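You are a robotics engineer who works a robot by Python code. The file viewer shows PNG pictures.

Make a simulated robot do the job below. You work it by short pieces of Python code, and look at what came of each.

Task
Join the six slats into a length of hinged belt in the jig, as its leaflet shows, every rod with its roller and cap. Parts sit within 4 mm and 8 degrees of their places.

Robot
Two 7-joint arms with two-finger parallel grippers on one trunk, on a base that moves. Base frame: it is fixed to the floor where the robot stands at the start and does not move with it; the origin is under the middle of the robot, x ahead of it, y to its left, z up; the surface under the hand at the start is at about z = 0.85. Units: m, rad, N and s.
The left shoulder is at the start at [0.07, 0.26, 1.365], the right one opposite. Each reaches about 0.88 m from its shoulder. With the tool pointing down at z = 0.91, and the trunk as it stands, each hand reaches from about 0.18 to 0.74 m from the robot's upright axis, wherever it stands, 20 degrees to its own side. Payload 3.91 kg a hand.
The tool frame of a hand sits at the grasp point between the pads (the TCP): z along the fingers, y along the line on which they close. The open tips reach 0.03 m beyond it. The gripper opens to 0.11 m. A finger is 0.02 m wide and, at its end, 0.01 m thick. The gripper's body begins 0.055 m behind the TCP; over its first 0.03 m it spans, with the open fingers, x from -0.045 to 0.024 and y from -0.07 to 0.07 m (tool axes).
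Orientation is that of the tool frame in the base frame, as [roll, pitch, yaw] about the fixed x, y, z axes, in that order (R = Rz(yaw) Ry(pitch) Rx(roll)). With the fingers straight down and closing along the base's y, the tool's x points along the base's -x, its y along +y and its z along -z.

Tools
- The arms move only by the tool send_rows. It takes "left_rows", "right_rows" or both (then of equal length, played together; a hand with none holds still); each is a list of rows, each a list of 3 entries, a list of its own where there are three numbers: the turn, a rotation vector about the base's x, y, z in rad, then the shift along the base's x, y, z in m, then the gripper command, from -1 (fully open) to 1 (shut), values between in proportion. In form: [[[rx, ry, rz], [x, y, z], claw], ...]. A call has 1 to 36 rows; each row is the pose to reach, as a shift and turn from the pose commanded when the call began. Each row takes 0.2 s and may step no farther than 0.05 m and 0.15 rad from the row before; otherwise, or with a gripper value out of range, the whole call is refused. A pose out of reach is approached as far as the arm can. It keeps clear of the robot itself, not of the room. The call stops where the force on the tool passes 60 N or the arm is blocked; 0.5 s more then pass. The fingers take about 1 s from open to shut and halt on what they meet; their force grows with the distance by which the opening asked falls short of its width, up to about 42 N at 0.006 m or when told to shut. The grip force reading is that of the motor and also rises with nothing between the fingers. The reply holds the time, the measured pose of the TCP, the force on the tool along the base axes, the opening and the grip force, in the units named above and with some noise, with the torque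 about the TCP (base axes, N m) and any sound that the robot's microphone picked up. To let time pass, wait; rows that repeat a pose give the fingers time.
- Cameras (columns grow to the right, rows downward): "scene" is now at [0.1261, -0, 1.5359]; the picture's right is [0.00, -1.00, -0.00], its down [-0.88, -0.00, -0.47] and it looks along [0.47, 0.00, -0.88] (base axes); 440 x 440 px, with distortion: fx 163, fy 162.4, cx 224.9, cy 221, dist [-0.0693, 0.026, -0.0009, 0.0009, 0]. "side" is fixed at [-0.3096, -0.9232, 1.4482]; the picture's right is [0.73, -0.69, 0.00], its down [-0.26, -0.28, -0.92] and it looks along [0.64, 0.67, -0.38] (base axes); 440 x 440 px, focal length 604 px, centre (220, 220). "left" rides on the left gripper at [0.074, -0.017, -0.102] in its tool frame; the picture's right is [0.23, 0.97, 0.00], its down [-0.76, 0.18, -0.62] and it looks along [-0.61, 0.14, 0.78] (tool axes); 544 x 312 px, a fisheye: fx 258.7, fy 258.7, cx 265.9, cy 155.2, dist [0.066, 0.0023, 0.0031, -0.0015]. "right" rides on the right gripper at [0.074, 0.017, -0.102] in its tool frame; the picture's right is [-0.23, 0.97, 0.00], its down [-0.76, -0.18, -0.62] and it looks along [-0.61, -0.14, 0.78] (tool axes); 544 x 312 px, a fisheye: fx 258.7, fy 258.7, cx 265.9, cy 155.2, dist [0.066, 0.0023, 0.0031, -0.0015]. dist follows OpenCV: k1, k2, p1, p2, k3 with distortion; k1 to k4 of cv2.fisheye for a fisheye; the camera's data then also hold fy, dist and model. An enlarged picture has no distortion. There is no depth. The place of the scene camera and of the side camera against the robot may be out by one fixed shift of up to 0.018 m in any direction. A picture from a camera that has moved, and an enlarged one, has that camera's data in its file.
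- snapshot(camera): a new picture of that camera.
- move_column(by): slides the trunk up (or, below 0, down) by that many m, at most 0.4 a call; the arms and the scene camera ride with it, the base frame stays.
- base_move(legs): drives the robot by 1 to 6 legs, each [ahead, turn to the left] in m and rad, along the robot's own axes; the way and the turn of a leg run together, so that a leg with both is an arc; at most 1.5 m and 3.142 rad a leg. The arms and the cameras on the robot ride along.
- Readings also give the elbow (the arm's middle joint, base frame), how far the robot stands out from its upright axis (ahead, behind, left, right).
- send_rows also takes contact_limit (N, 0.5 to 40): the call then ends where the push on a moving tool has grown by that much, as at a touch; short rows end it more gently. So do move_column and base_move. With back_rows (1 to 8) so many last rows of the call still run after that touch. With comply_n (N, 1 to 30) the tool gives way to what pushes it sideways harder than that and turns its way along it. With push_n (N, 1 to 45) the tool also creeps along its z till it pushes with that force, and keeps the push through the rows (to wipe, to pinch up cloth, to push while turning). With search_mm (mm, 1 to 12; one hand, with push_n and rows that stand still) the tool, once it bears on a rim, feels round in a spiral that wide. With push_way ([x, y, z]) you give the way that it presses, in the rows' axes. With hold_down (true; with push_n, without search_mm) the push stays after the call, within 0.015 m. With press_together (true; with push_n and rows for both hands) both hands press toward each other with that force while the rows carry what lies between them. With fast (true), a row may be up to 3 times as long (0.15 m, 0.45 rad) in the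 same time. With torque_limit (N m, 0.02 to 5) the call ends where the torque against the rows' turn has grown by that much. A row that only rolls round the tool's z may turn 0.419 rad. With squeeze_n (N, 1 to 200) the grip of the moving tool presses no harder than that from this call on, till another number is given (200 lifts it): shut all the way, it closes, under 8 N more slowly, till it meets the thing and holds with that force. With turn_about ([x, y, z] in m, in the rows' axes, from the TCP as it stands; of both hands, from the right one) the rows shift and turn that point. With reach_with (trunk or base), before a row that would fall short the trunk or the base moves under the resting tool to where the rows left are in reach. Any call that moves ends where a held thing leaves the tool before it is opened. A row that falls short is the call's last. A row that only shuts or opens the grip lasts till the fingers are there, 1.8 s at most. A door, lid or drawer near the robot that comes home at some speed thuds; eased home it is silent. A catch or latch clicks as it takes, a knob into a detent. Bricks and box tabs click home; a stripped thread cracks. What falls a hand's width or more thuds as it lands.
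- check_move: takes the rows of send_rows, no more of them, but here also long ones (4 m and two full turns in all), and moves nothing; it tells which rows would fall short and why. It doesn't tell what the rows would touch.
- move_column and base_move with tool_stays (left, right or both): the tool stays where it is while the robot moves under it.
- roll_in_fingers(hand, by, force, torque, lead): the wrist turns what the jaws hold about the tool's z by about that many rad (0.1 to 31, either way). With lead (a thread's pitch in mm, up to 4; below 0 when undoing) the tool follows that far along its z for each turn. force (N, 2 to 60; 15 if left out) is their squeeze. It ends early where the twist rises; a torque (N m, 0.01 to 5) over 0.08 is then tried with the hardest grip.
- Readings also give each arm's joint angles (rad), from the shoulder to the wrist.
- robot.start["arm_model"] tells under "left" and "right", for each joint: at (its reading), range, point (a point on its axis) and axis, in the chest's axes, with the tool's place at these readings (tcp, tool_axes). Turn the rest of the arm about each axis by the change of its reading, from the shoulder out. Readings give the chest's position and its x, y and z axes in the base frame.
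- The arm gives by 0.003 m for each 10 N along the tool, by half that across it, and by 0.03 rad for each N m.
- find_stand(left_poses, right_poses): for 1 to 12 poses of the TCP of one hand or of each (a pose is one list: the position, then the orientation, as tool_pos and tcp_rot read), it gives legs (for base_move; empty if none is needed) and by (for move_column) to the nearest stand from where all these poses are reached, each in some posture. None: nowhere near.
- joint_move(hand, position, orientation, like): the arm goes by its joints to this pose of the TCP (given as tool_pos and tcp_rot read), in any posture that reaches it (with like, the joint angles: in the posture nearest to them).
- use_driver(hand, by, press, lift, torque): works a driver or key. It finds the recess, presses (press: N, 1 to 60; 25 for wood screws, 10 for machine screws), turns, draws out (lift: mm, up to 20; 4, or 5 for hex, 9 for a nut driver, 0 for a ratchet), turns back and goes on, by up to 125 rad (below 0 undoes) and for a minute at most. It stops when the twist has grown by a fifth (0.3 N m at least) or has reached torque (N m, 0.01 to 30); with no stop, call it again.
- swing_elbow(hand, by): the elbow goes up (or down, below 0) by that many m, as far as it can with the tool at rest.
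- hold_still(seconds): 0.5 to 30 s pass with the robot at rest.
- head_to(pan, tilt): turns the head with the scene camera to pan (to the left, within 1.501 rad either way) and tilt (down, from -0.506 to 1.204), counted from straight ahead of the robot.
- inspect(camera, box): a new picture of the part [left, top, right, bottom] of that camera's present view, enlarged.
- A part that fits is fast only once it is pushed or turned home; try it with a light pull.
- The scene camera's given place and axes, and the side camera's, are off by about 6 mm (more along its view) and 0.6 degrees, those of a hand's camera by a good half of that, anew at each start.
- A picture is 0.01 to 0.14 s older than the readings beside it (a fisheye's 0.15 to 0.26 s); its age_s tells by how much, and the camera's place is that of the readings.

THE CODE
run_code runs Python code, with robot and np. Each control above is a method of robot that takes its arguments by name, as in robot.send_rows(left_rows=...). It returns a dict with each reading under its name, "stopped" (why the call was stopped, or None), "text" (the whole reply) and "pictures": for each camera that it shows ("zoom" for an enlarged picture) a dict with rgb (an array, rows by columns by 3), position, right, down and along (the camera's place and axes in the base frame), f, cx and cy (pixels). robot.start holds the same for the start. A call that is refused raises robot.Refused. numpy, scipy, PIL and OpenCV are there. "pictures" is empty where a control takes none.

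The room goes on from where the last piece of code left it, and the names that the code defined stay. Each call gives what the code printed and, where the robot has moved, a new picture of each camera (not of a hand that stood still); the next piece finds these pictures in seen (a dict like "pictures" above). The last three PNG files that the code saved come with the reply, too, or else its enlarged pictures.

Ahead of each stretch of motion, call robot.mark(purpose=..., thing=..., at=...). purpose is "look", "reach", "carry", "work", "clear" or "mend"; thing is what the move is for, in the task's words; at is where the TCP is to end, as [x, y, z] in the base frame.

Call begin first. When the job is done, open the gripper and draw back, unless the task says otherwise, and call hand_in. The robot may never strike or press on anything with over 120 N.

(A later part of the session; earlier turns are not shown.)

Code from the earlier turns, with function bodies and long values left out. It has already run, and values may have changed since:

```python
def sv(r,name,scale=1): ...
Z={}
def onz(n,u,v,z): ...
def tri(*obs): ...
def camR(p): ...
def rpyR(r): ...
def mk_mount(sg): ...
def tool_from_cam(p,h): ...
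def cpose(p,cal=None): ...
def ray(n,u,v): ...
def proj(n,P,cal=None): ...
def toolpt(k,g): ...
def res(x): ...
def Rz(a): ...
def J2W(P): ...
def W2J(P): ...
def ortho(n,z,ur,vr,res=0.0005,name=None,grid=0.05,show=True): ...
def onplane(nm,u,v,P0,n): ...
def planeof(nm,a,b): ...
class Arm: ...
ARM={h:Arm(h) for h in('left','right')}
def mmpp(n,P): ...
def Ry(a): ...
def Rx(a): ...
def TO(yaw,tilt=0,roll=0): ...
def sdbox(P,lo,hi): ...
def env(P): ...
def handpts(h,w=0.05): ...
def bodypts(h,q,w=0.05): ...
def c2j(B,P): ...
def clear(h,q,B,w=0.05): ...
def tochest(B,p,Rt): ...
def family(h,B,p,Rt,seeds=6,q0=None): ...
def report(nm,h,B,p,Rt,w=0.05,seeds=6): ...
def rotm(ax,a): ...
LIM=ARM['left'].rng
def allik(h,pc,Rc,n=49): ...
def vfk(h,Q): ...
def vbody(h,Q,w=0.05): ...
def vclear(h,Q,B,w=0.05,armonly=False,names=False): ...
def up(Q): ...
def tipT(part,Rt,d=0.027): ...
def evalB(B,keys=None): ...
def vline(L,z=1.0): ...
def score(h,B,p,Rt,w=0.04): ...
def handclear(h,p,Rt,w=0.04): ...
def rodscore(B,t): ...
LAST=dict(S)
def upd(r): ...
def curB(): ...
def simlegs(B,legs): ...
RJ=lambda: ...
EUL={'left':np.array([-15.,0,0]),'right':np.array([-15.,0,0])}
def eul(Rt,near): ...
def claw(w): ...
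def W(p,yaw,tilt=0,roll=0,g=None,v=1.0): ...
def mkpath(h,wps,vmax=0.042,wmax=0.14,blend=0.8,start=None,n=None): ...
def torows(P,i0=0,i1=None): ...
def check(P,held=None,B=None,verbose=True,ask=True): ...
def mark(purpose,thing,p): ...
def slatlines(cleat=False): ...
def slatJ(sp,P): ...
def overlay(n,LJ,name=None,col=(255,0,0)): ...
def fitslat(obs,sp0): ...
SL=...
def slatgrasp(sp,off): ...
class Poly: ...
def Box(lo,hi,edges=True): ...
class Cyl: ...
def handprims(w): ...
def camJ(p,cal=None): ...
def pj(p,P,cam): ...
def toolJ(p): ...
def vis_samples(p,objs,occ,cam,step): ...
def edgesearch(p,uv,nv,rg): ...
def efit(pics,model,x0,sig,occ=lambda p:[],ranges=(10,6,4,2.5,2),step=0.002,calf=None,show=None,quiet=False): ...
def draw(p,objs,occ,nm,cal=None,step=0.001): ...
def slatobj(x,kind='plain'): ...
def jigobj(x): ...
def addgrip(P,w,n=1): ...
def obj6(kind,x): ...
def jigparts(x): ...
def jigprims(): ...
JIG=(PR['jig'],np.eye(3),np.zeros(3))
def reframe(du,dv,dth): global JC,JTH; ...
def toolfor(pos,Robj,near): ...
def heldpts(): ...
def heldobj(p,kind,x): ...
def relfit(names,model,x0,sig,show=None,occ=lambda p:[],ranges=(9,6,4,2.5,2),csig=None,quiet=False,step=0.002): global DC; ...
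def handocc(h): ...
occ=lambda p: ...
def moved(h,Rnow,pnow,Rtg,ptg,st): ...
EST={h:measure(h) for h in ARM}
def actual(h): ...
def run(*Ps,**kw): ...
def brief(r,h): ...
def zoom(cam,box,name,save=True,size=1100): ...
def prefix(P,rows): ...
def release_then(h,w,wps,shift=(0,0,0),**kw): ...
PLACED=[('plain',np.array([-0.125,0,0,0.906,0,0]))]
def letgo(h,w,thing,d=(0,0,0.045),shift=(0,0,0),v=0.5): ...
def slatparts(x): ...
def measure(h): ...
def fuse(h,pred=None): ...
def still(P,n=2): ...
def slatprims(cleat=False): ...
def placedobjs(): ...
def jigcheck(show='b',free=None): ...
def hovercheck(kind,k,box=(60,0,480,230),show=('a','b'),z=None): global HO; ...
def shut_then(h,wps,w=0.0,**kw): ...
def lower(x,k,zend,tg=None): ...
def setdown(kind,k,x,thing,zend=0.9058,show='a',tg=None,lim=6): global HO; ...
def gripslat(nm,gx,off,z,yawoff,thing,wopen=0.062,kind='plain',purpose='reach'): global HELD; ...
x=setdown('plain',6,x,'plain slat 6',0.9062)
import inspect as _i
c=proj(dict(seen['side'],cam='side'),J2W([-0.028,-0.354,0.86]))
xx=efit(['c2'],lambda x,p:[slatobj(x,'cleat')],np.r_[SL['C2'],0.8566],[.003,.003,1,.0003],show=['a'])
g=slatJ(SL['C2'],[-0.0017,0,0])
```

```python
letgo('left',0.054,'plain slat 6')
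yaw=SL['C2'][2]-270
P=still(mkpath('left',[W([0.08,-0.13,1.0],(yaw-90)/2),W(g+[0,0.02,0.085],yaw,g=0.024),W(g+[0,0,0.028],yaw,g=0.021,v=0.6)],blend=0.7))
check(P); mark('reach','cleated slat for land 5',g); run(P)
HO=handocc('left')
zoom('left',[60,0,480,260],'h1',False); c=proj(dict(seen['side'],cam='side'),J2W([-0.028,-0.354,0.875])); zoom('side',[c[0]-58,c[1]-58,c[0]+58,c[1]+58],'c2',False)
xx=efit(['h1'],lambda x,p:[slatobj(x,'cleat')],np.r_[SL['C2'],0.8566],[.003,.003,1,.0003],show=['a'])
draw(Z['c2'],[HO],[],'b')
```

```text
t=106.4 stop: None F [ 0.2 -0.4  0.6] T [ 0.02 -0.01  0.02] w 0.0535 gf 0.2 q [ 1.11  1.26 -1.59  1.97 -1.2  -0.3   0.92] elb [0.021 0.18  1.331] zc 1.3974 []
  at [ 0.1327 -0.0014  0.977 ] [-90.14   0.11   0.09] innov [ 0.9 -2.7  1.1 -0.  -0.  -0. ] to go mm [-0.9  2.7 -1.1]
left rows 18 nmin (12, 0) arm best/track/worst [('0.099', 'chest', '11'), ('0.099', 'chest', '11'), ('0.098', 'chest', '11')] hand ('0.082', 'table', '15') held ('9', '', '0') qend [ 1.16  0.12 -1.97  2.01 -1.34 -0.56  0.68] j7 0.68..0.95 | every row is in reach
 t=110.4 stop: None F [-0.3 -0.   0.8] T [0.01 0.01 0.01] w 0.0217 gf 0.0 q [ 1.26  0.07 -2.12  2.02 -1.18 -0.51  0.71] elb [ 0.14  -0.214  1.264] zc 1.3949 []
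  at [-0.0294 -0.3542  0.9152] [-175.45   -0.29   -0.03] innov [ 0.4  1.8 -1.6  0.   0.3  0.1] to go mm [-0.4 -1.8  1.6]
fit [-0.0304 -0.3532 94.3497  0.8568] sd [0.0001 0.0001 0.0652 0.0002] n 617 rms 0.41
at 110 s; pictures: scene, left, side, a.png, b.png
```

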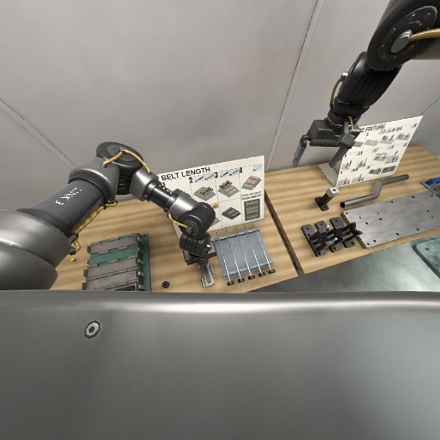

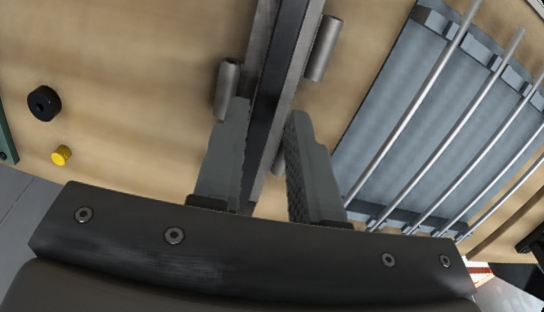

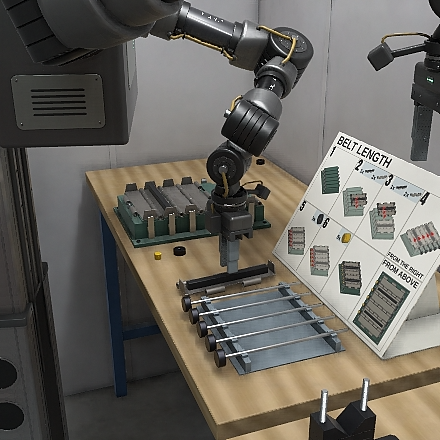

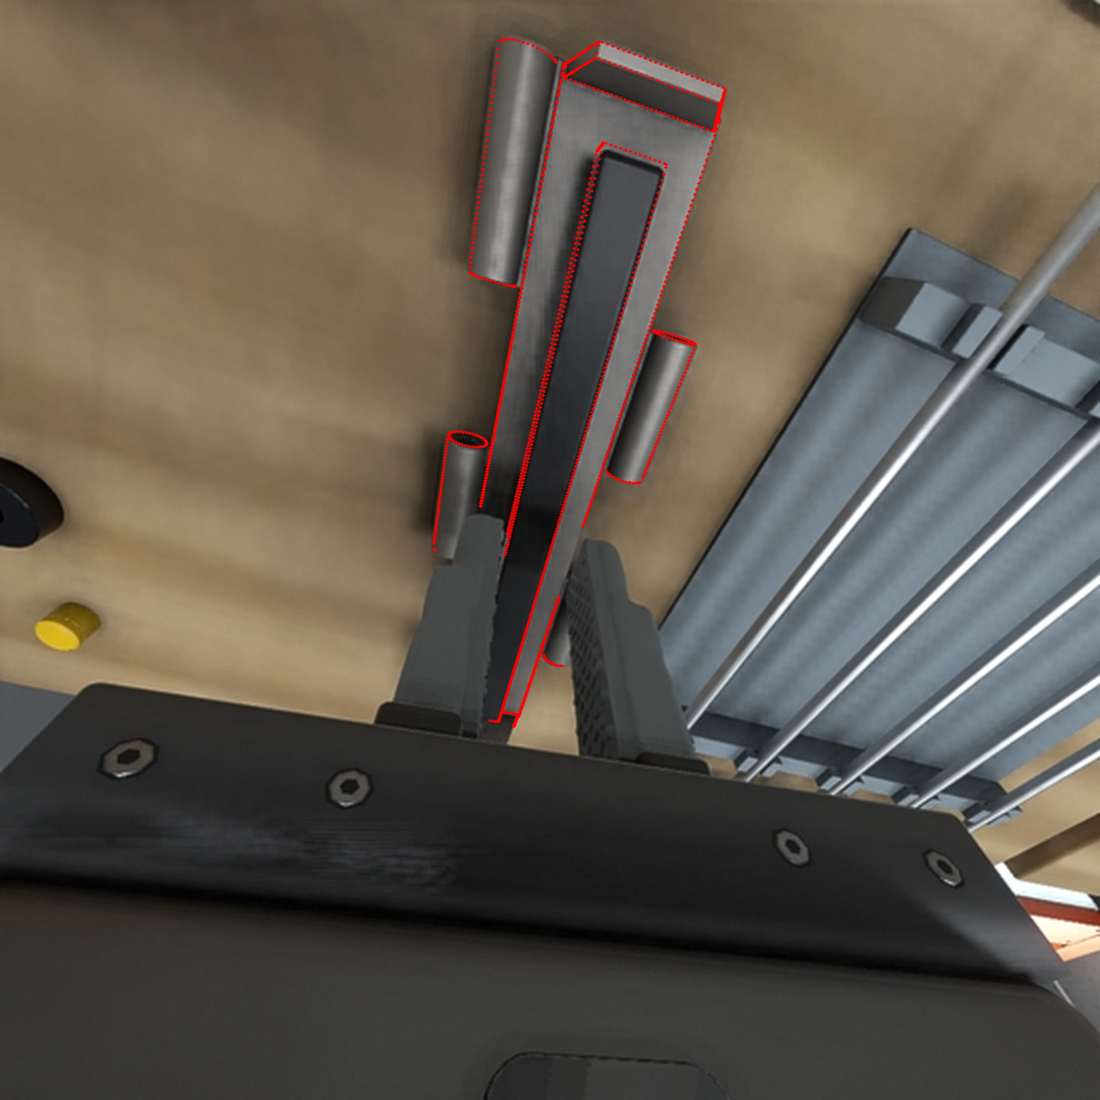

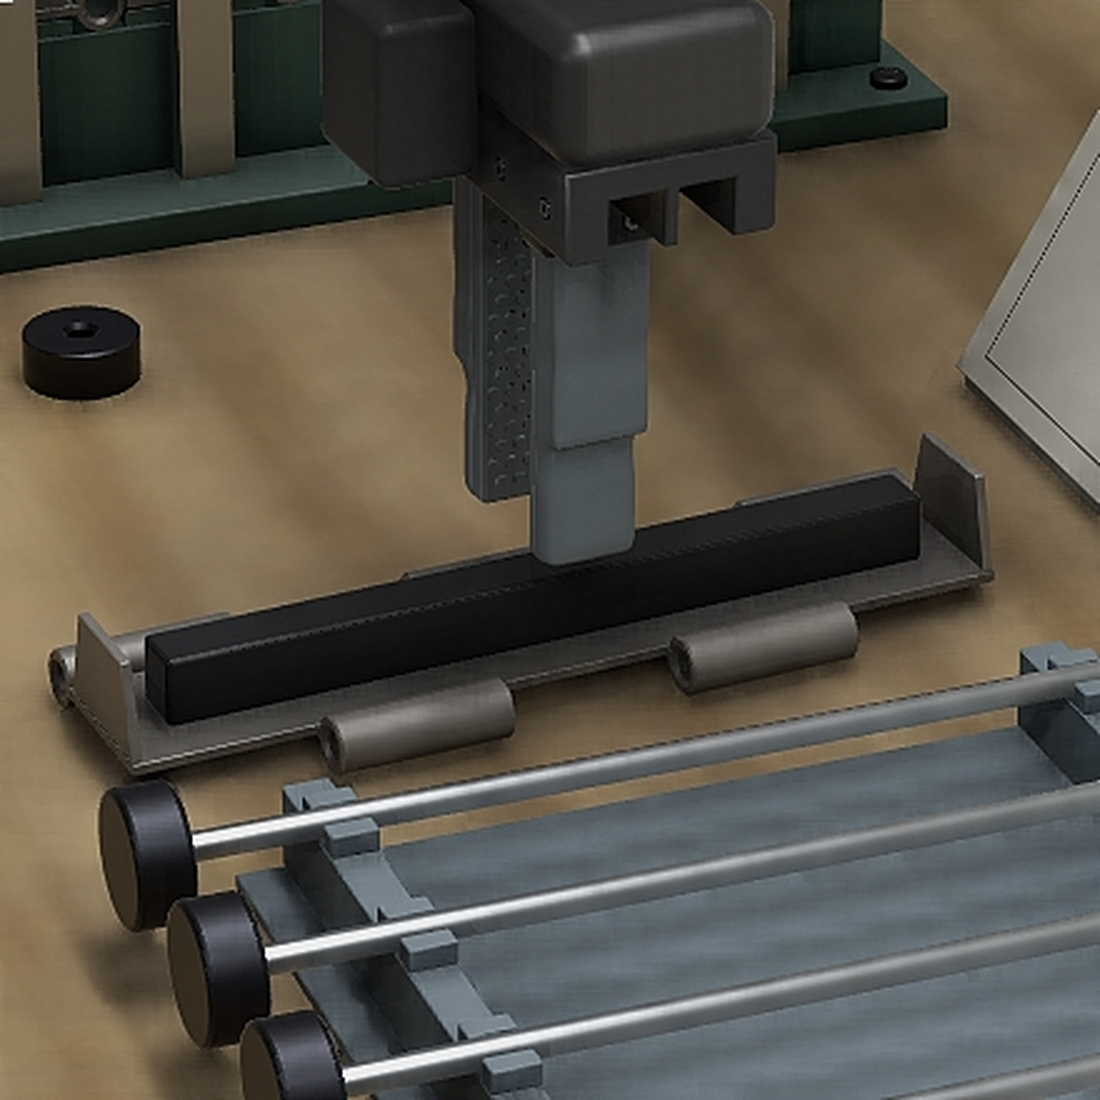

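```python
SL['C2']=xx[:3]; yaw=SL['C2'][2]-270
g=slatJ(SL['C2'],[-0.0017,0,0]); g[2]=0.8886; g[1]+=0.0006
P=mkpath('left',[W(g,yaw,v=0.15)],blend=0.3); mark('reach','cleated slat for land 5',g); r=run(P,contact_limit=8)
print(r['stopped'])
```

```text
t=112.2 stop: None F [ 0.3 -0.6  0.8] T [0.01 0.   0.03] w 0.0212 gf 0.1 q [ 1.21  0.07 -2.14  1.95 -1.14 -0.56  0.64] elb [ 0.137 -0.211  1.246] zc 1.3949 []
  at [-0.0315 -0.355   0.8899] [-175.8     0.23    0.03] innov [-1.3 -0.8  1.3 -0.  -0.2 -0.1] to go mm [ 1.3  0.8 -1.3]
None
at 112 s; pictures: scene, left, side
```

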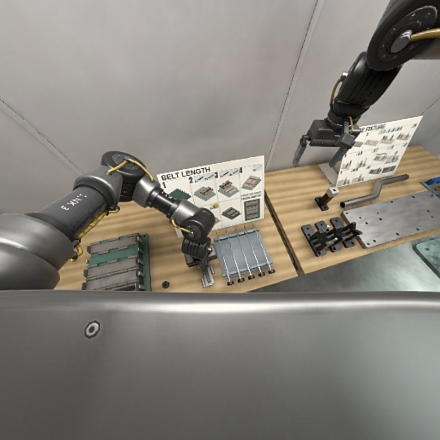

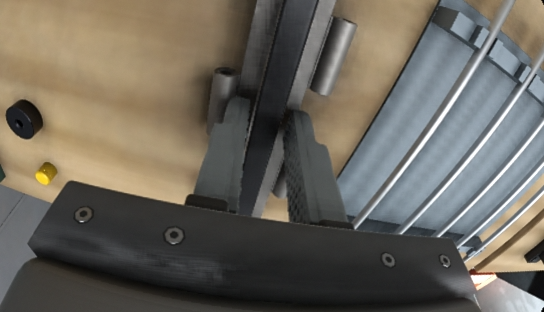

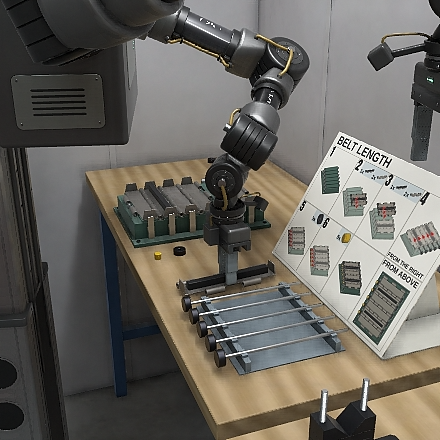

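```python
p0=EST['left'][0].copy(); R0=EST['left'][1]
Rs=Rz(np.radians(SL['C2'][2])); ps=np.array([SL['C2'][0],SL['C2'][1],0.8566]); ps=ps+Rs@np.array([(Rs.T@(p0-ps))[0],0,0])
HELD=(R0.T@Rz(np.radians(EUL['left'][0]+270)),R0.T@(ps-p0)); print(HELD[1])
ph,eh=toolfor([0.075,0,0.934],np.eye(3),[-270,0,0]); print(ph,eh)
e0=EUL['left']
P=shut_then('left',[W(p0+[0,0.002,0.018],*e0,v=0.12),W([-0.02,-0.29,0.918],e0[0]-8,v=0.25),W([-0.01,-0.24,0.965],e0[0]-30,v=0.5),W([0.05,-0.1,0.995],-255,v=0.7),W(ph+[0,0,0.022],*eh,v=0.6),W(ph,*eh,v=0.3)],blend=0.7); still(P)
hp=np.array([[a,b,c] for a in(-0.031,0.031) for b in(-0.1,-0.05,0,0.05,0.1) for c in(-0.006,0.02)])@HELD[0].T+HELD[1]
check(P,held=hp)
for y in P['Y']:
    q=y[:3]+hp@TO(*y[3:6]).T; e=env(q); print(np.round(y[:4],3),'jig %.3f leaf %.3f'%(e['jig'].min(),e['leaf'].min()))
```

```text
[ 0.0011 -0.      0.0333]
[0.075  0.0013 0.9673] [-270.        0.2292    0.034 ]
left rows 31 nmin (11, 21) arm best/track/worst [('0.1', 'chest', '14'), ('0.1', 'chest', '14'), ('0.1', 'chest', '14')] hand ('0.055', 'table', '0') held ('0.023', 'jig', '28') qend [ 1.44  1.29 -2.14  2.14 -0.97 -0.39 -2.14] j7 -2.14..0.69 | every row is in reach
[  -0.032   -0.355    0.89  -175.798] jig 0.209 leaf 0.037
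[  -0.032   -0.355    0.891 -175.798] jig 0.209 leaf 0.037
[  -0.032   -0.354    0.895 -175.798] jig 0.208 leaf 0.037
[  -0.032   -0.354    0.9   -175.799] jig 0.208 leaf 0.038
[  -0.031   -0.353    0.905 -175.889] jig 0.206 leaf 0.039
[  -0.031   -0.348    0.908 -176.449] jig 0.203 leaf 0.039
[  -0.029   -0.339    0.91  -177.559] jig 0.196 leaf 0.039
[  -0.027   -0.329    0.912 -178.815] jig 0.188 leaf 0.039
[  -0.025   -0.319    0.913 -180.075] jig 0.180 leaf 0.039
[  -0.024   -0.309    0.915 -181.335] jig 0.168 leaf 0.037
[  -0.022   -0.299    0.917 -182.708] jig 0.156 leaf 0.036
[  -0.02    -0.289    0.921 -185.225] jig 0.141 leaf 0.036
[  -0.017   -0.276    0.931 -189.952] jig 0.120 leaf 0.037
[  -0.015   -0.263    0.943 -195.68 ] jig 0.098 leaf 0.040
[  -0.012   -0.249    0.955 -201.586] jig 0.077 leaf 0.044
[  -0.006   -0.233    0.965 -208.148] jig 0.055 leaf 0.046
[   0.002   -0.212    0.971 -215.642] jig 0.034 leaf 0.047
[   0.012   -0.19     0.976 -223.442] jig 0.032 leaf 0.050
[   0.021   -0.168    0.981 -231.256] jig 0.036 leaf 0.057
[   0.031   -0.145    0.985 -239.071] jig 0.041 leaf 0.065
[   0.04    -0.123    0.99  -246.808] jig 0.046 leaf 0.077
[   0.049   -0.1      0.993 -253.591] jig 0.049 leaf 0.091
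[   0.056   -0.077    0.994 -258.292] jig 0.049 leaf 0.107
[   0.062   -0.053    0.992 -261.926] jig 0.048 leaf 0.126
[   0.067   -0.03     0.991 -265.434] jig 0.047 leaf 0.145
[   0.072   -0.009    0.988 -268.432] jig 0.044 leaf 0.162
[   0.075   -0.       0.98  -269.812] jig 0.036 leaf 0.169
[   0.075    0.001    0.971 -270.   ] jig 0.027 leaf 0.169
[   0.075    0.001    0.967 -270.   ] jig 0.023 leaf 0.169
[   0.075    0.001    0.967 -270.   ] jig 0.023 leaf 0.169
[   0.075    0.001    0.967 -270.   ] jig 0.023 leaf 0.169
at 112 s; pictures: scene, side
```

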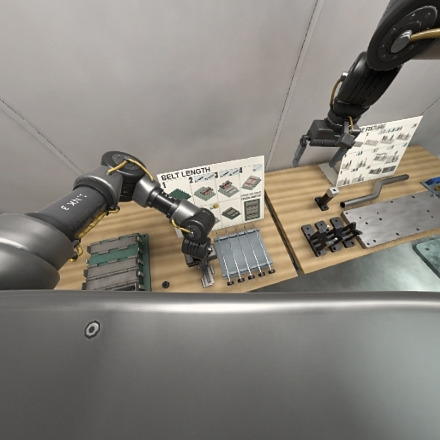

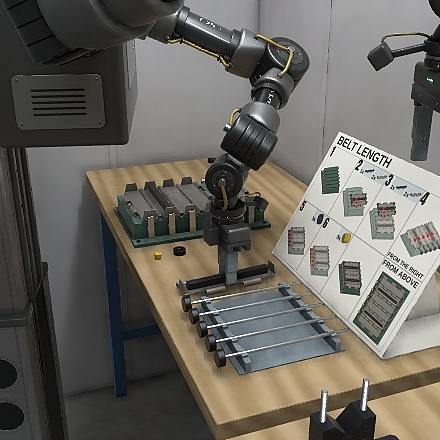

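```python
P=shut_then('left',[W(p0+[0,0.002,0.018],*e0,v=0.12),W([-0.02,-0.29,0.918],e0[0]-8,v=0.25),W([-0.01,-0.245,0.975],e0[0]-30,v=0.5),W([0.05,-0.1,1.0],-255,v=0.7),W(ph+[0,0,0.022],*eh,v=0.6),W(ph,*eh,v=0.3)],blend=0.7); still(P)
mark('carry','cleated slat for land 5',ph); r=run(P)
if not r['stopped']: x=hovercheck('cleat',5)
```

```text
t=119.0 stop: None F [ 0.1  0.4 -5.7] T [ 0.    0.02 -0.01] w 0.0138 gf 41.8 q [ 1.46  1.28 -2.16  2.14 -0.97 -0.38 -2.12] elb [0.018 0.19  1.36 ] zc 1.3939 []
  at [0.0755 0.0025 0.9657] [-269.65    0.      0.21] innov [ 0.5  1.2 -1.6  0.2  0.2  0.4] to go mm [-0.5 -1.2  1.6]
pred [0.0754 0.0014 0.3511 0.9324 0.1719 0.2292]
rel [ 0.0753 -0.0008  0.43    0.9333 -0.182   0.2684  0.0249 -0.0002 -0.1428  0.1243 -0.0005 -0.1201] dcam {'left': [0.7, -1.4, -1.3, 1.0, -0.9, -1.1], 'side': [-0.1, -0.3, 1.5, -0.2, -0.1, 0.1]}
at 119 s; pictures: scene, left, side, a.png, b.png
```

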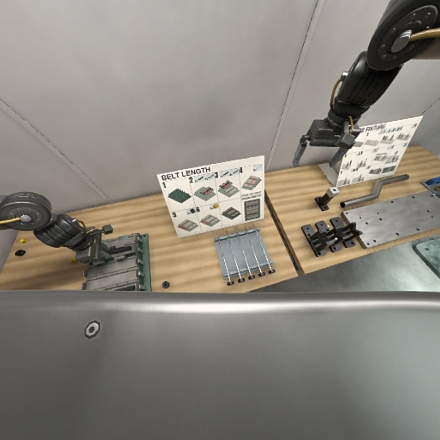

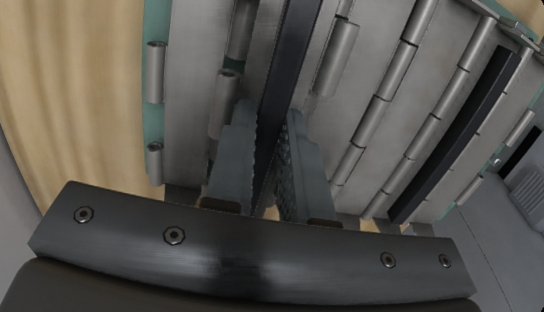

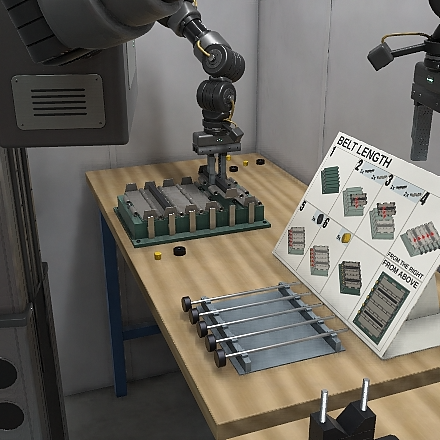

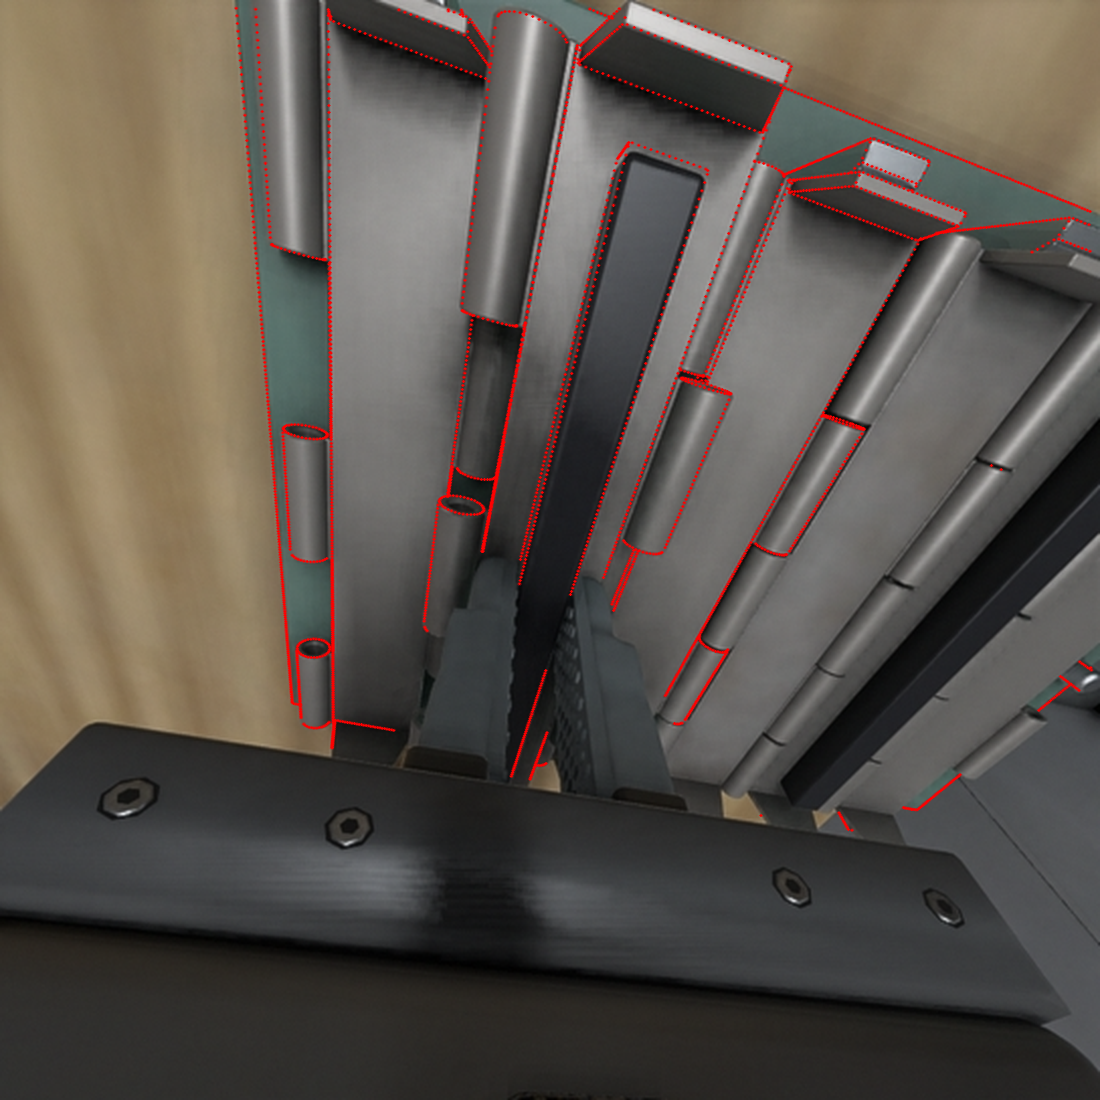

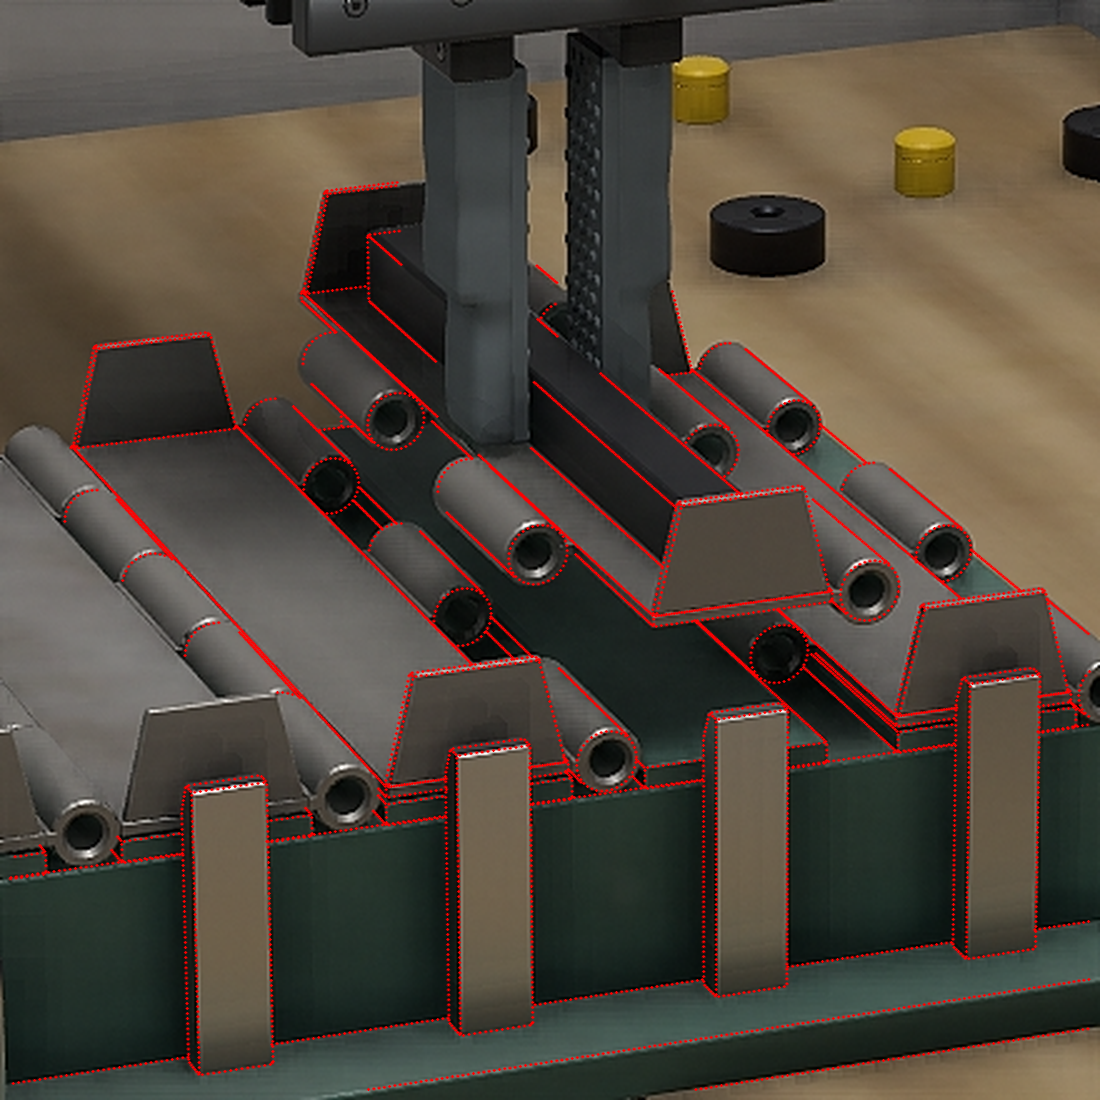

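```python
_,Rn,pn=obj6('plain',x); st=actual('left')
p1,e1=moved('left',Rn,pn,Rz(np.radians(-0.05)),(0.0749,0.0003,0.9205),st)
P=still(mkpath('left',[W(p1,*e1,v=0.12)],blend=0.3)); mark('carry','cleated slat for land 5',p1); run(P)
x=hovercheck('cleat',5,show=(None,'a'))
```

```text
t=120.2 stop: None F [-0.1  0.2 -4.1] T [0.01 0.01 0.  ] w 0.0138 gf 41.7 q [ 1.42  1.27 -2.17  2.11 -0.92 -0.39 -2.16] elb [0.019 0.19  1.358] zc 1.3939 []
  at [0.0757 0.0043 0.9533] [-270.16    0.06    0.21] innov [ 0.5  0.6  0.5  0.2 -0.2 -0. ] to go mm [-0.5 -0.6 -0.5]
pred [ 0.0756  0.0032 -0.1647  0.92    0.1719  0.1719]
rel [ 0.0752  0.0006  0.0181  0.9208 -0.1467  0.258   0.0248 -0.0002 -0.1002  0.1243 -0.0005 -0.1882] dcam {'left': [0.8, -1.9, -1.4, 0.3, 0.5, -1.8], 'side': [-0.2, -0.3, 1.6, -0.2, -0.1, 0.2]}
at 120 s; pictures: scene, left, side, a.png
```

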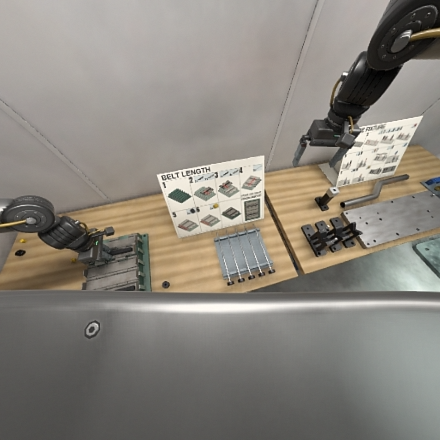

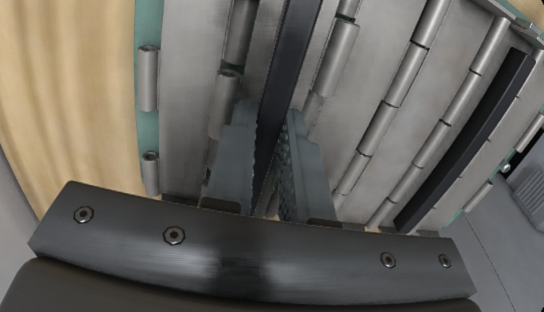

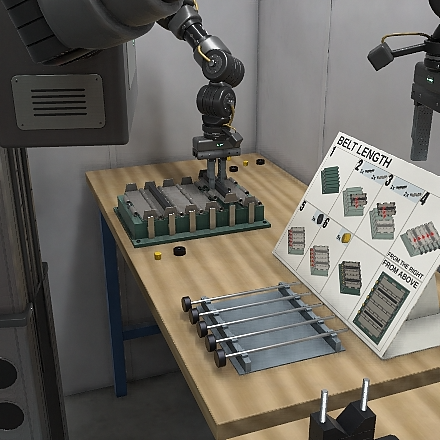

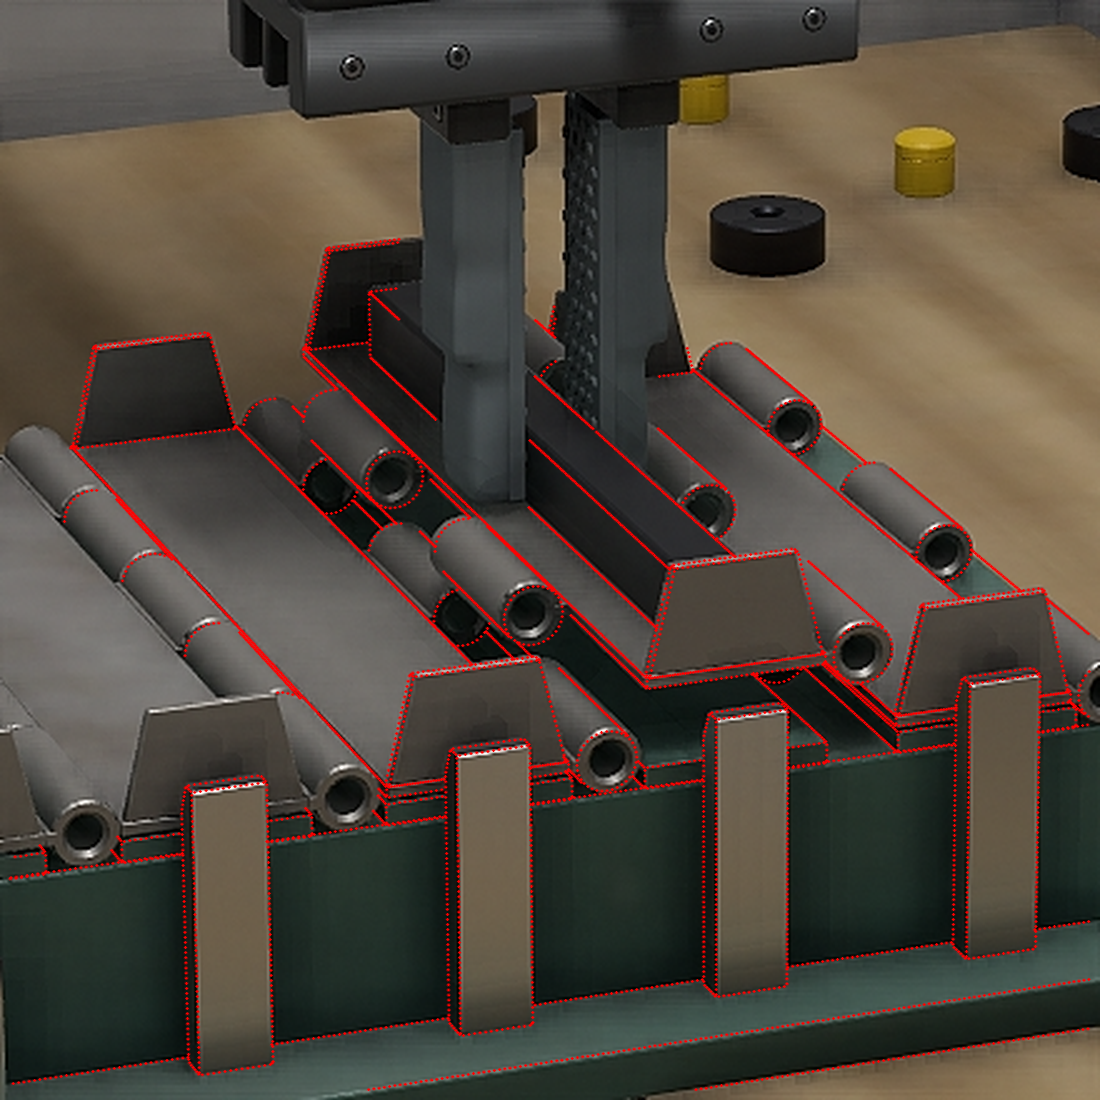

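```python
x=setdown('cleat',5,x,'cleated slat for land 5',0.9060,tg=(0.0747,-0.0003))
```

```text
t=121.9 stop: None F [-0.2  0.  -3.4] T [0.11 0.05 0.01] w 0.0138 gf 41.6 q [ 1.38  1.25 -2.17  2.07 -0.87 -0.39 -2.19] elb [0.022 0.184 1.349] zc 1.3939 []
  at [0.0764 0.0037 0.9396] [-270.16    0.29    0.32] innov [1.3 0.  1.1 0.  0.1 0. ] to go mm [-1.3 -0.  -1.1]
pred [ 0.0762  0.0024 -0.166   0.9063  0.2865 -0.0573]
rel [ 0.0749  0.0002 -0.0386  0.907   0.3484  0.0325  0.0249 -0.0003 -0.0981  0.1245 -0.0005 -0.1036] dcam {'left': [1.6, -1.5, -0.9, -0.1, 1.0, -1.5], 'side': [-0.2, -0.5, 1.2, -0.3, -0.1, -0.3]}
at 122 s; pictures: scene, left, side, a.png
```

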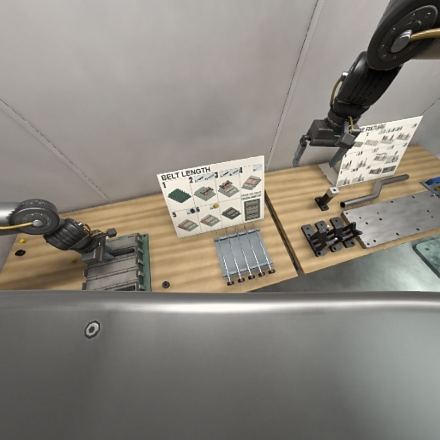

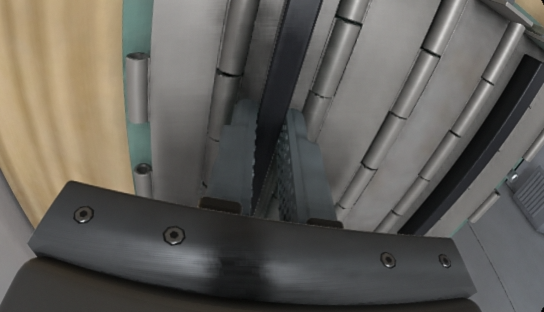

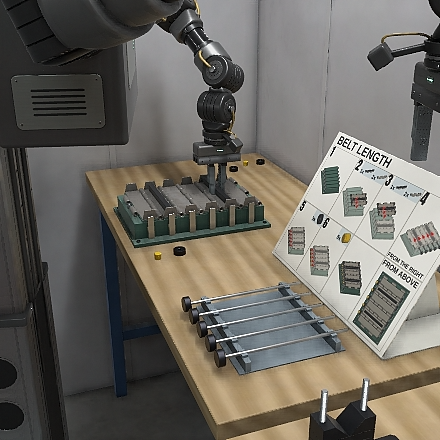

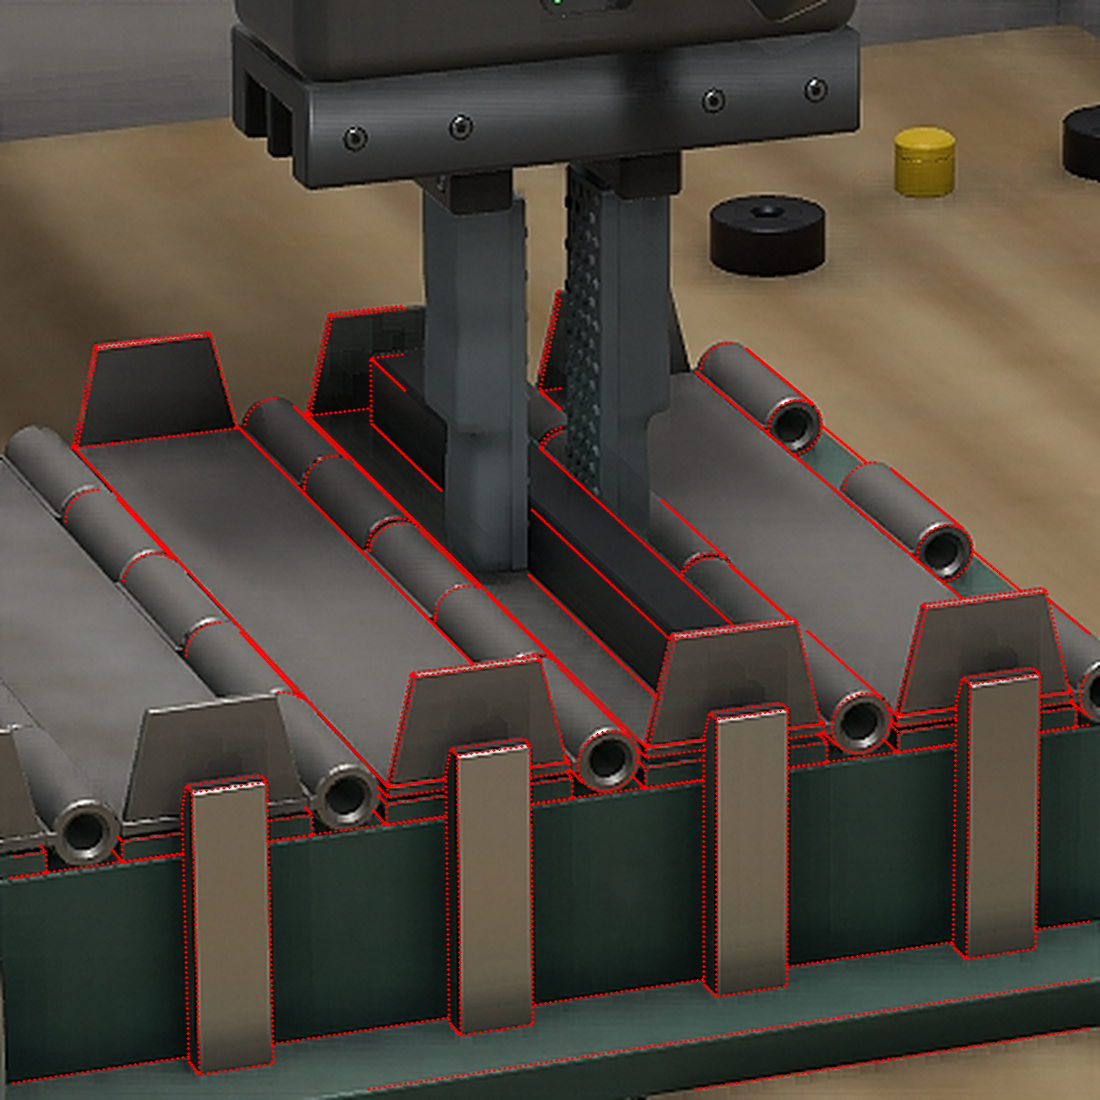

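```python
letgo('left',0.017,'cleated slat for land 5',d=(0,0,0.09),shift=(-0.0006,0,0),v=0.6)
PLACED.append(('cleat',np.array([0.0749,0.0,0,0.9066,0,0])))
jigcheck('a')
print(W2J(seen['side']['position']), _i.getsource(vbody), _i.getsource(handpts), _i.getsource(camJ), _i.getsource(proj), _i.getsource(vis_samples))
```

```text
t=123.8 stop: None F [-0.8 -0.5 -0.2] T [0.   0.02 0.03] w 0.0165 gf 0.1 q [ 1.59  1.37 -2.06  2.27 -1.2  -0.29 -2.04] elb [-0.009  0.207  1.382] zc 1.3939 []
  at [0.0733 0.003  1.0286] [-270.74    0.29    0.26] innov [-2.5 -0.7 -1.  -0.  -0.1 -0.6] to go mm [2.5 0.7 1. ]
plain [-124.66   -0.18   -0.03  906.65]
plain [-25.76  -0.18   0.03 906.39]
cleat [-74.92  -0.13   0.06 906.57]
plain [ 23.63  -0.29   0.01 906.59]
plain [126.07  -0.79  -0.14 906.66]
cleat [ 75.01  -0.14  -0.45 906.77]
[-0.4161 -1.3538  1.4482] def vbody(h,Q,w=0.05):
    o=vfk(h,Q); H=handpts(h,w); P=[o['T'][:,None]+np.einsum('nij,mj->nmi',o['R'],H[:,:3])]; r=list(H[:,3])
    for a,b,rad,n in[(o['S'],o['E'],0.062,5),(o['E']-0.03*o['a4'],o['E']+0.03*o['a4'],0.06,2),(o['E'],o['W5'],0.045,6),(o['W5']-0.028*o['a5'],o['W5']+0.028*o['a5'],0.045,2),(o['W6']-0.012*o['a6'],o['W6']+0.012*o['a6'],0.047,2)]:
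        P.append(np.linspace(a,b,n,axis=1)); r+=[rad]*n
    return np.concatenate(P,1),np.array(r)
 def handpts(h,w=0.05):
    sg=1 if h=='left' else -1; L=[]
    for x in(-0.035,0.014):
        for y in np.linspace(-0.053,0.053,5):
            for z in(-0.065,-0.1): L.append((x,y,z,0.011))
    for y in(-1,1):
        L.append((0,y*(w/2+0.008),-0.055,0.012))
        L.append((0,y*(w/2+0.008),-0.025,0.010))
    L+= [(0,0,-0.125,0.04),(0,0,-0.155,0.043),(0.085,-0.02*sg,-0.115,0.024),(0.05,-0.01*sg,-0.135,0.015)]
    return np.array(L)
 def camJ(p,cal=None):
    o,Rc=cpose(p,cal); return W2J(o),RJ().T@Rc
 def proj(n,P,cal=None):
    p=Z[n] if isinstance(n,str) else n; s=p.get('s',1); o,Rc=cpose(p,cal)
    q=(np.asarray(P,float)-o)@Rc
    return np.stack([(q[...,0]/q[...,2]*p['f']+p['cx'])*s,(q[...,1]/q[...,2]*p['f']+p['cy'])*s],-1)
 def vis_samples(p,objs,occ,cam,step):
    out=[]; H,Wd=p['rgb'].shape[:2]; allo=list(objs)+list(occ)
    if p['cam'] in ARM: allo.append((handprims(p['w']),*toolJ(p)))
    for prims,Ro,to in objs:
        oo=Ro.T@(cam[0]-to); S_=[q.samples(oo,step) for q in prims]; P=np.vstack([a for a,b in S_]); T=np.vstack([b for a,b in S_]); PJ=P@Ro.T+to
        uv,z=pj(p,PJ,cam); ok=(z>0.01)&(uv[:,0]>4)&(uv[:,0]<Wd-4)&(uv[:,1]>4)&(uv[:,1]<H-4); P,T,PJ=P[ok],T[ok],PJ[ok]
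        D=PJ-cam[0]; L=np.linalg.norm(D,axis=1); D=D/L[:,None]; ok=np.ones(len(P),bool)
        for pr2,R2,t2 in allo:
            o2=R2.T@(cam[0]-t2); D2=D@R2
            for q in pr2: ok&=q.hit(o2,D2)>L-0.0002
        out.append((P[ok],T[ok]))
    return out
at 124 s; pictures: scene, left, side, a.png
```

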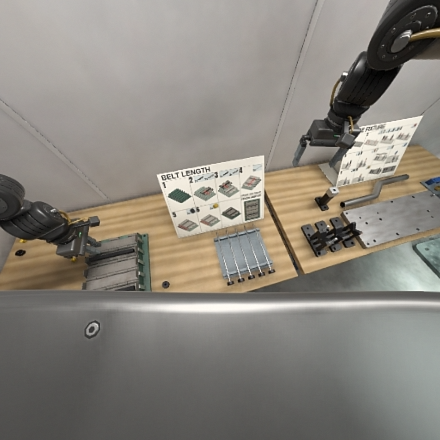

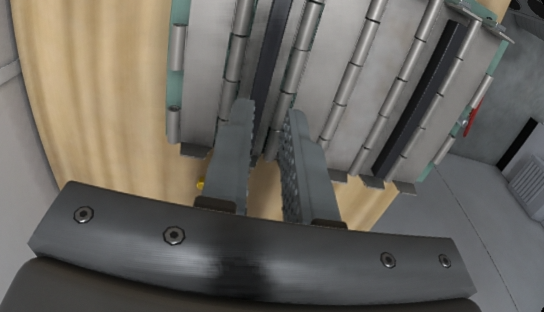

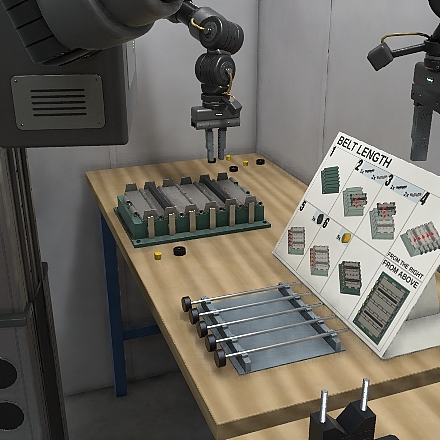

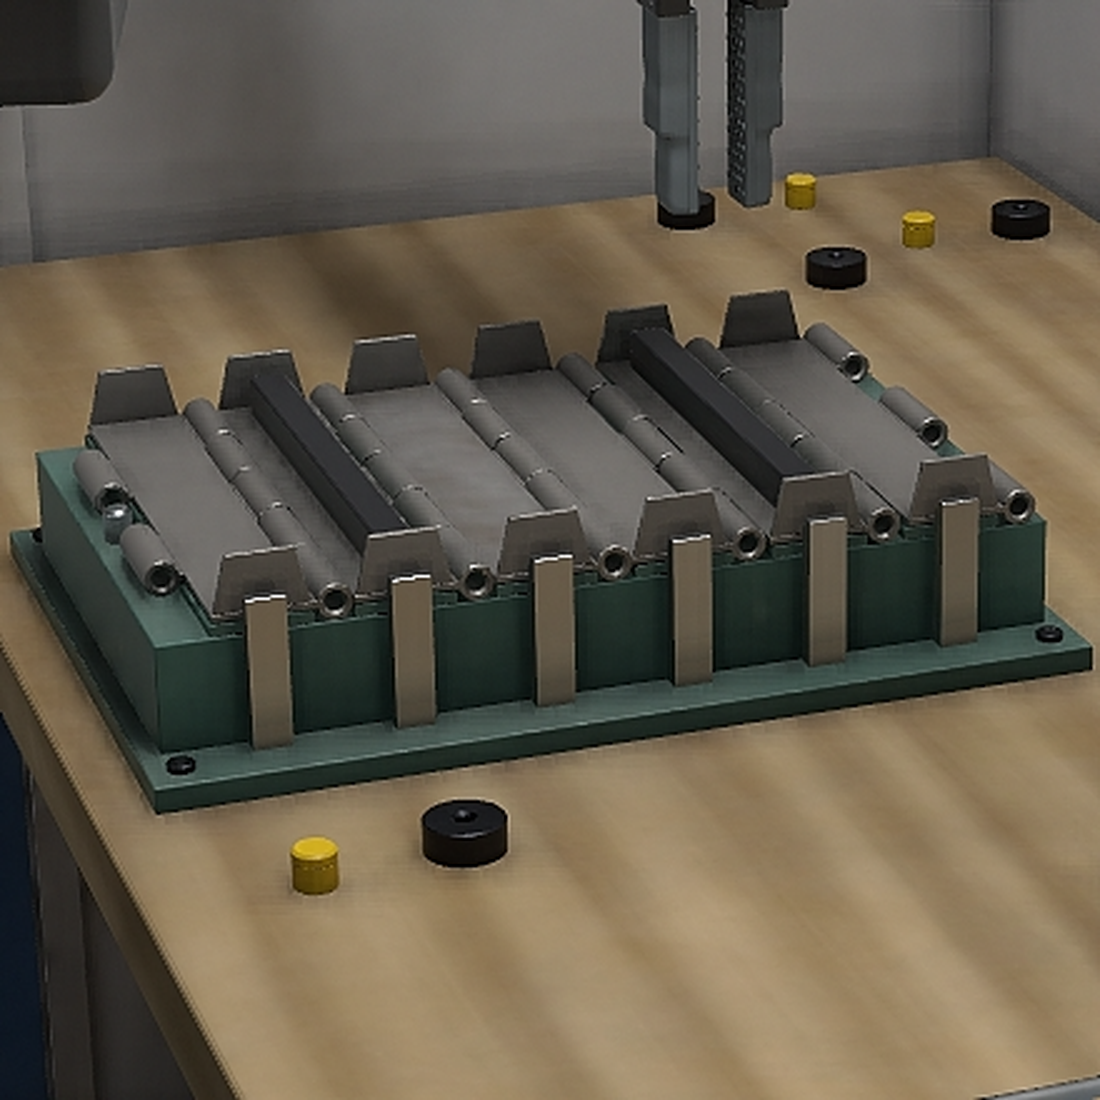

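```python
zoom('left',[140,0,400,200],'h4',False); zoom('left',[300,20,520,230],'h5',False)
n=len(PLACED); oc=lambda p:[handocc(h) for h in ARM] if p['cam']=='side' else []
xx=relfit(['dn','df','h4','h5'],lambda x,p:[obj6(k,np.r_[x[4*i:4*i+4],0,0]) for i,(k,_) in enumerate(PLACED)]+[JIG],np.concatenate([a[:4] for _,a in PLACED]),[.002,.001,.5,.0005]*n,occ=oc,ranges=(5,3,2,2),quiet=True,step=0.003,show=[None,'c','a','b'])
for i,(k,a) in enumerate(PLACED): a[:4]=xx[4*i:4*i+4]; print(k,np.round(a[:4]*[1e3,1e3,1,1e3],2))
print(DC)
```

```text
plain [-124.66    0.21   -0.05  906.67]
plain [-25.86  -0.39   0.06 906.39]
cleat [-75.42  -0.63   0.04 907.34]
plain [ 23.61  -0.16  -0.03 906.56]
plain [126.34  -0.32  -0.04 906.43]
cleat [ 74.99  -0.99  -0.41 906.99]
{'left': array([-0.0004, -0.0014,  0.    ,  0.0016,  0.0017, -0.0025]), 'side': array([-0.0002, -0.0002,  0.0012, -0.0001, -0.    , -0.0002])}
at 124 s; pictures: c.png, a.png, b.png
```

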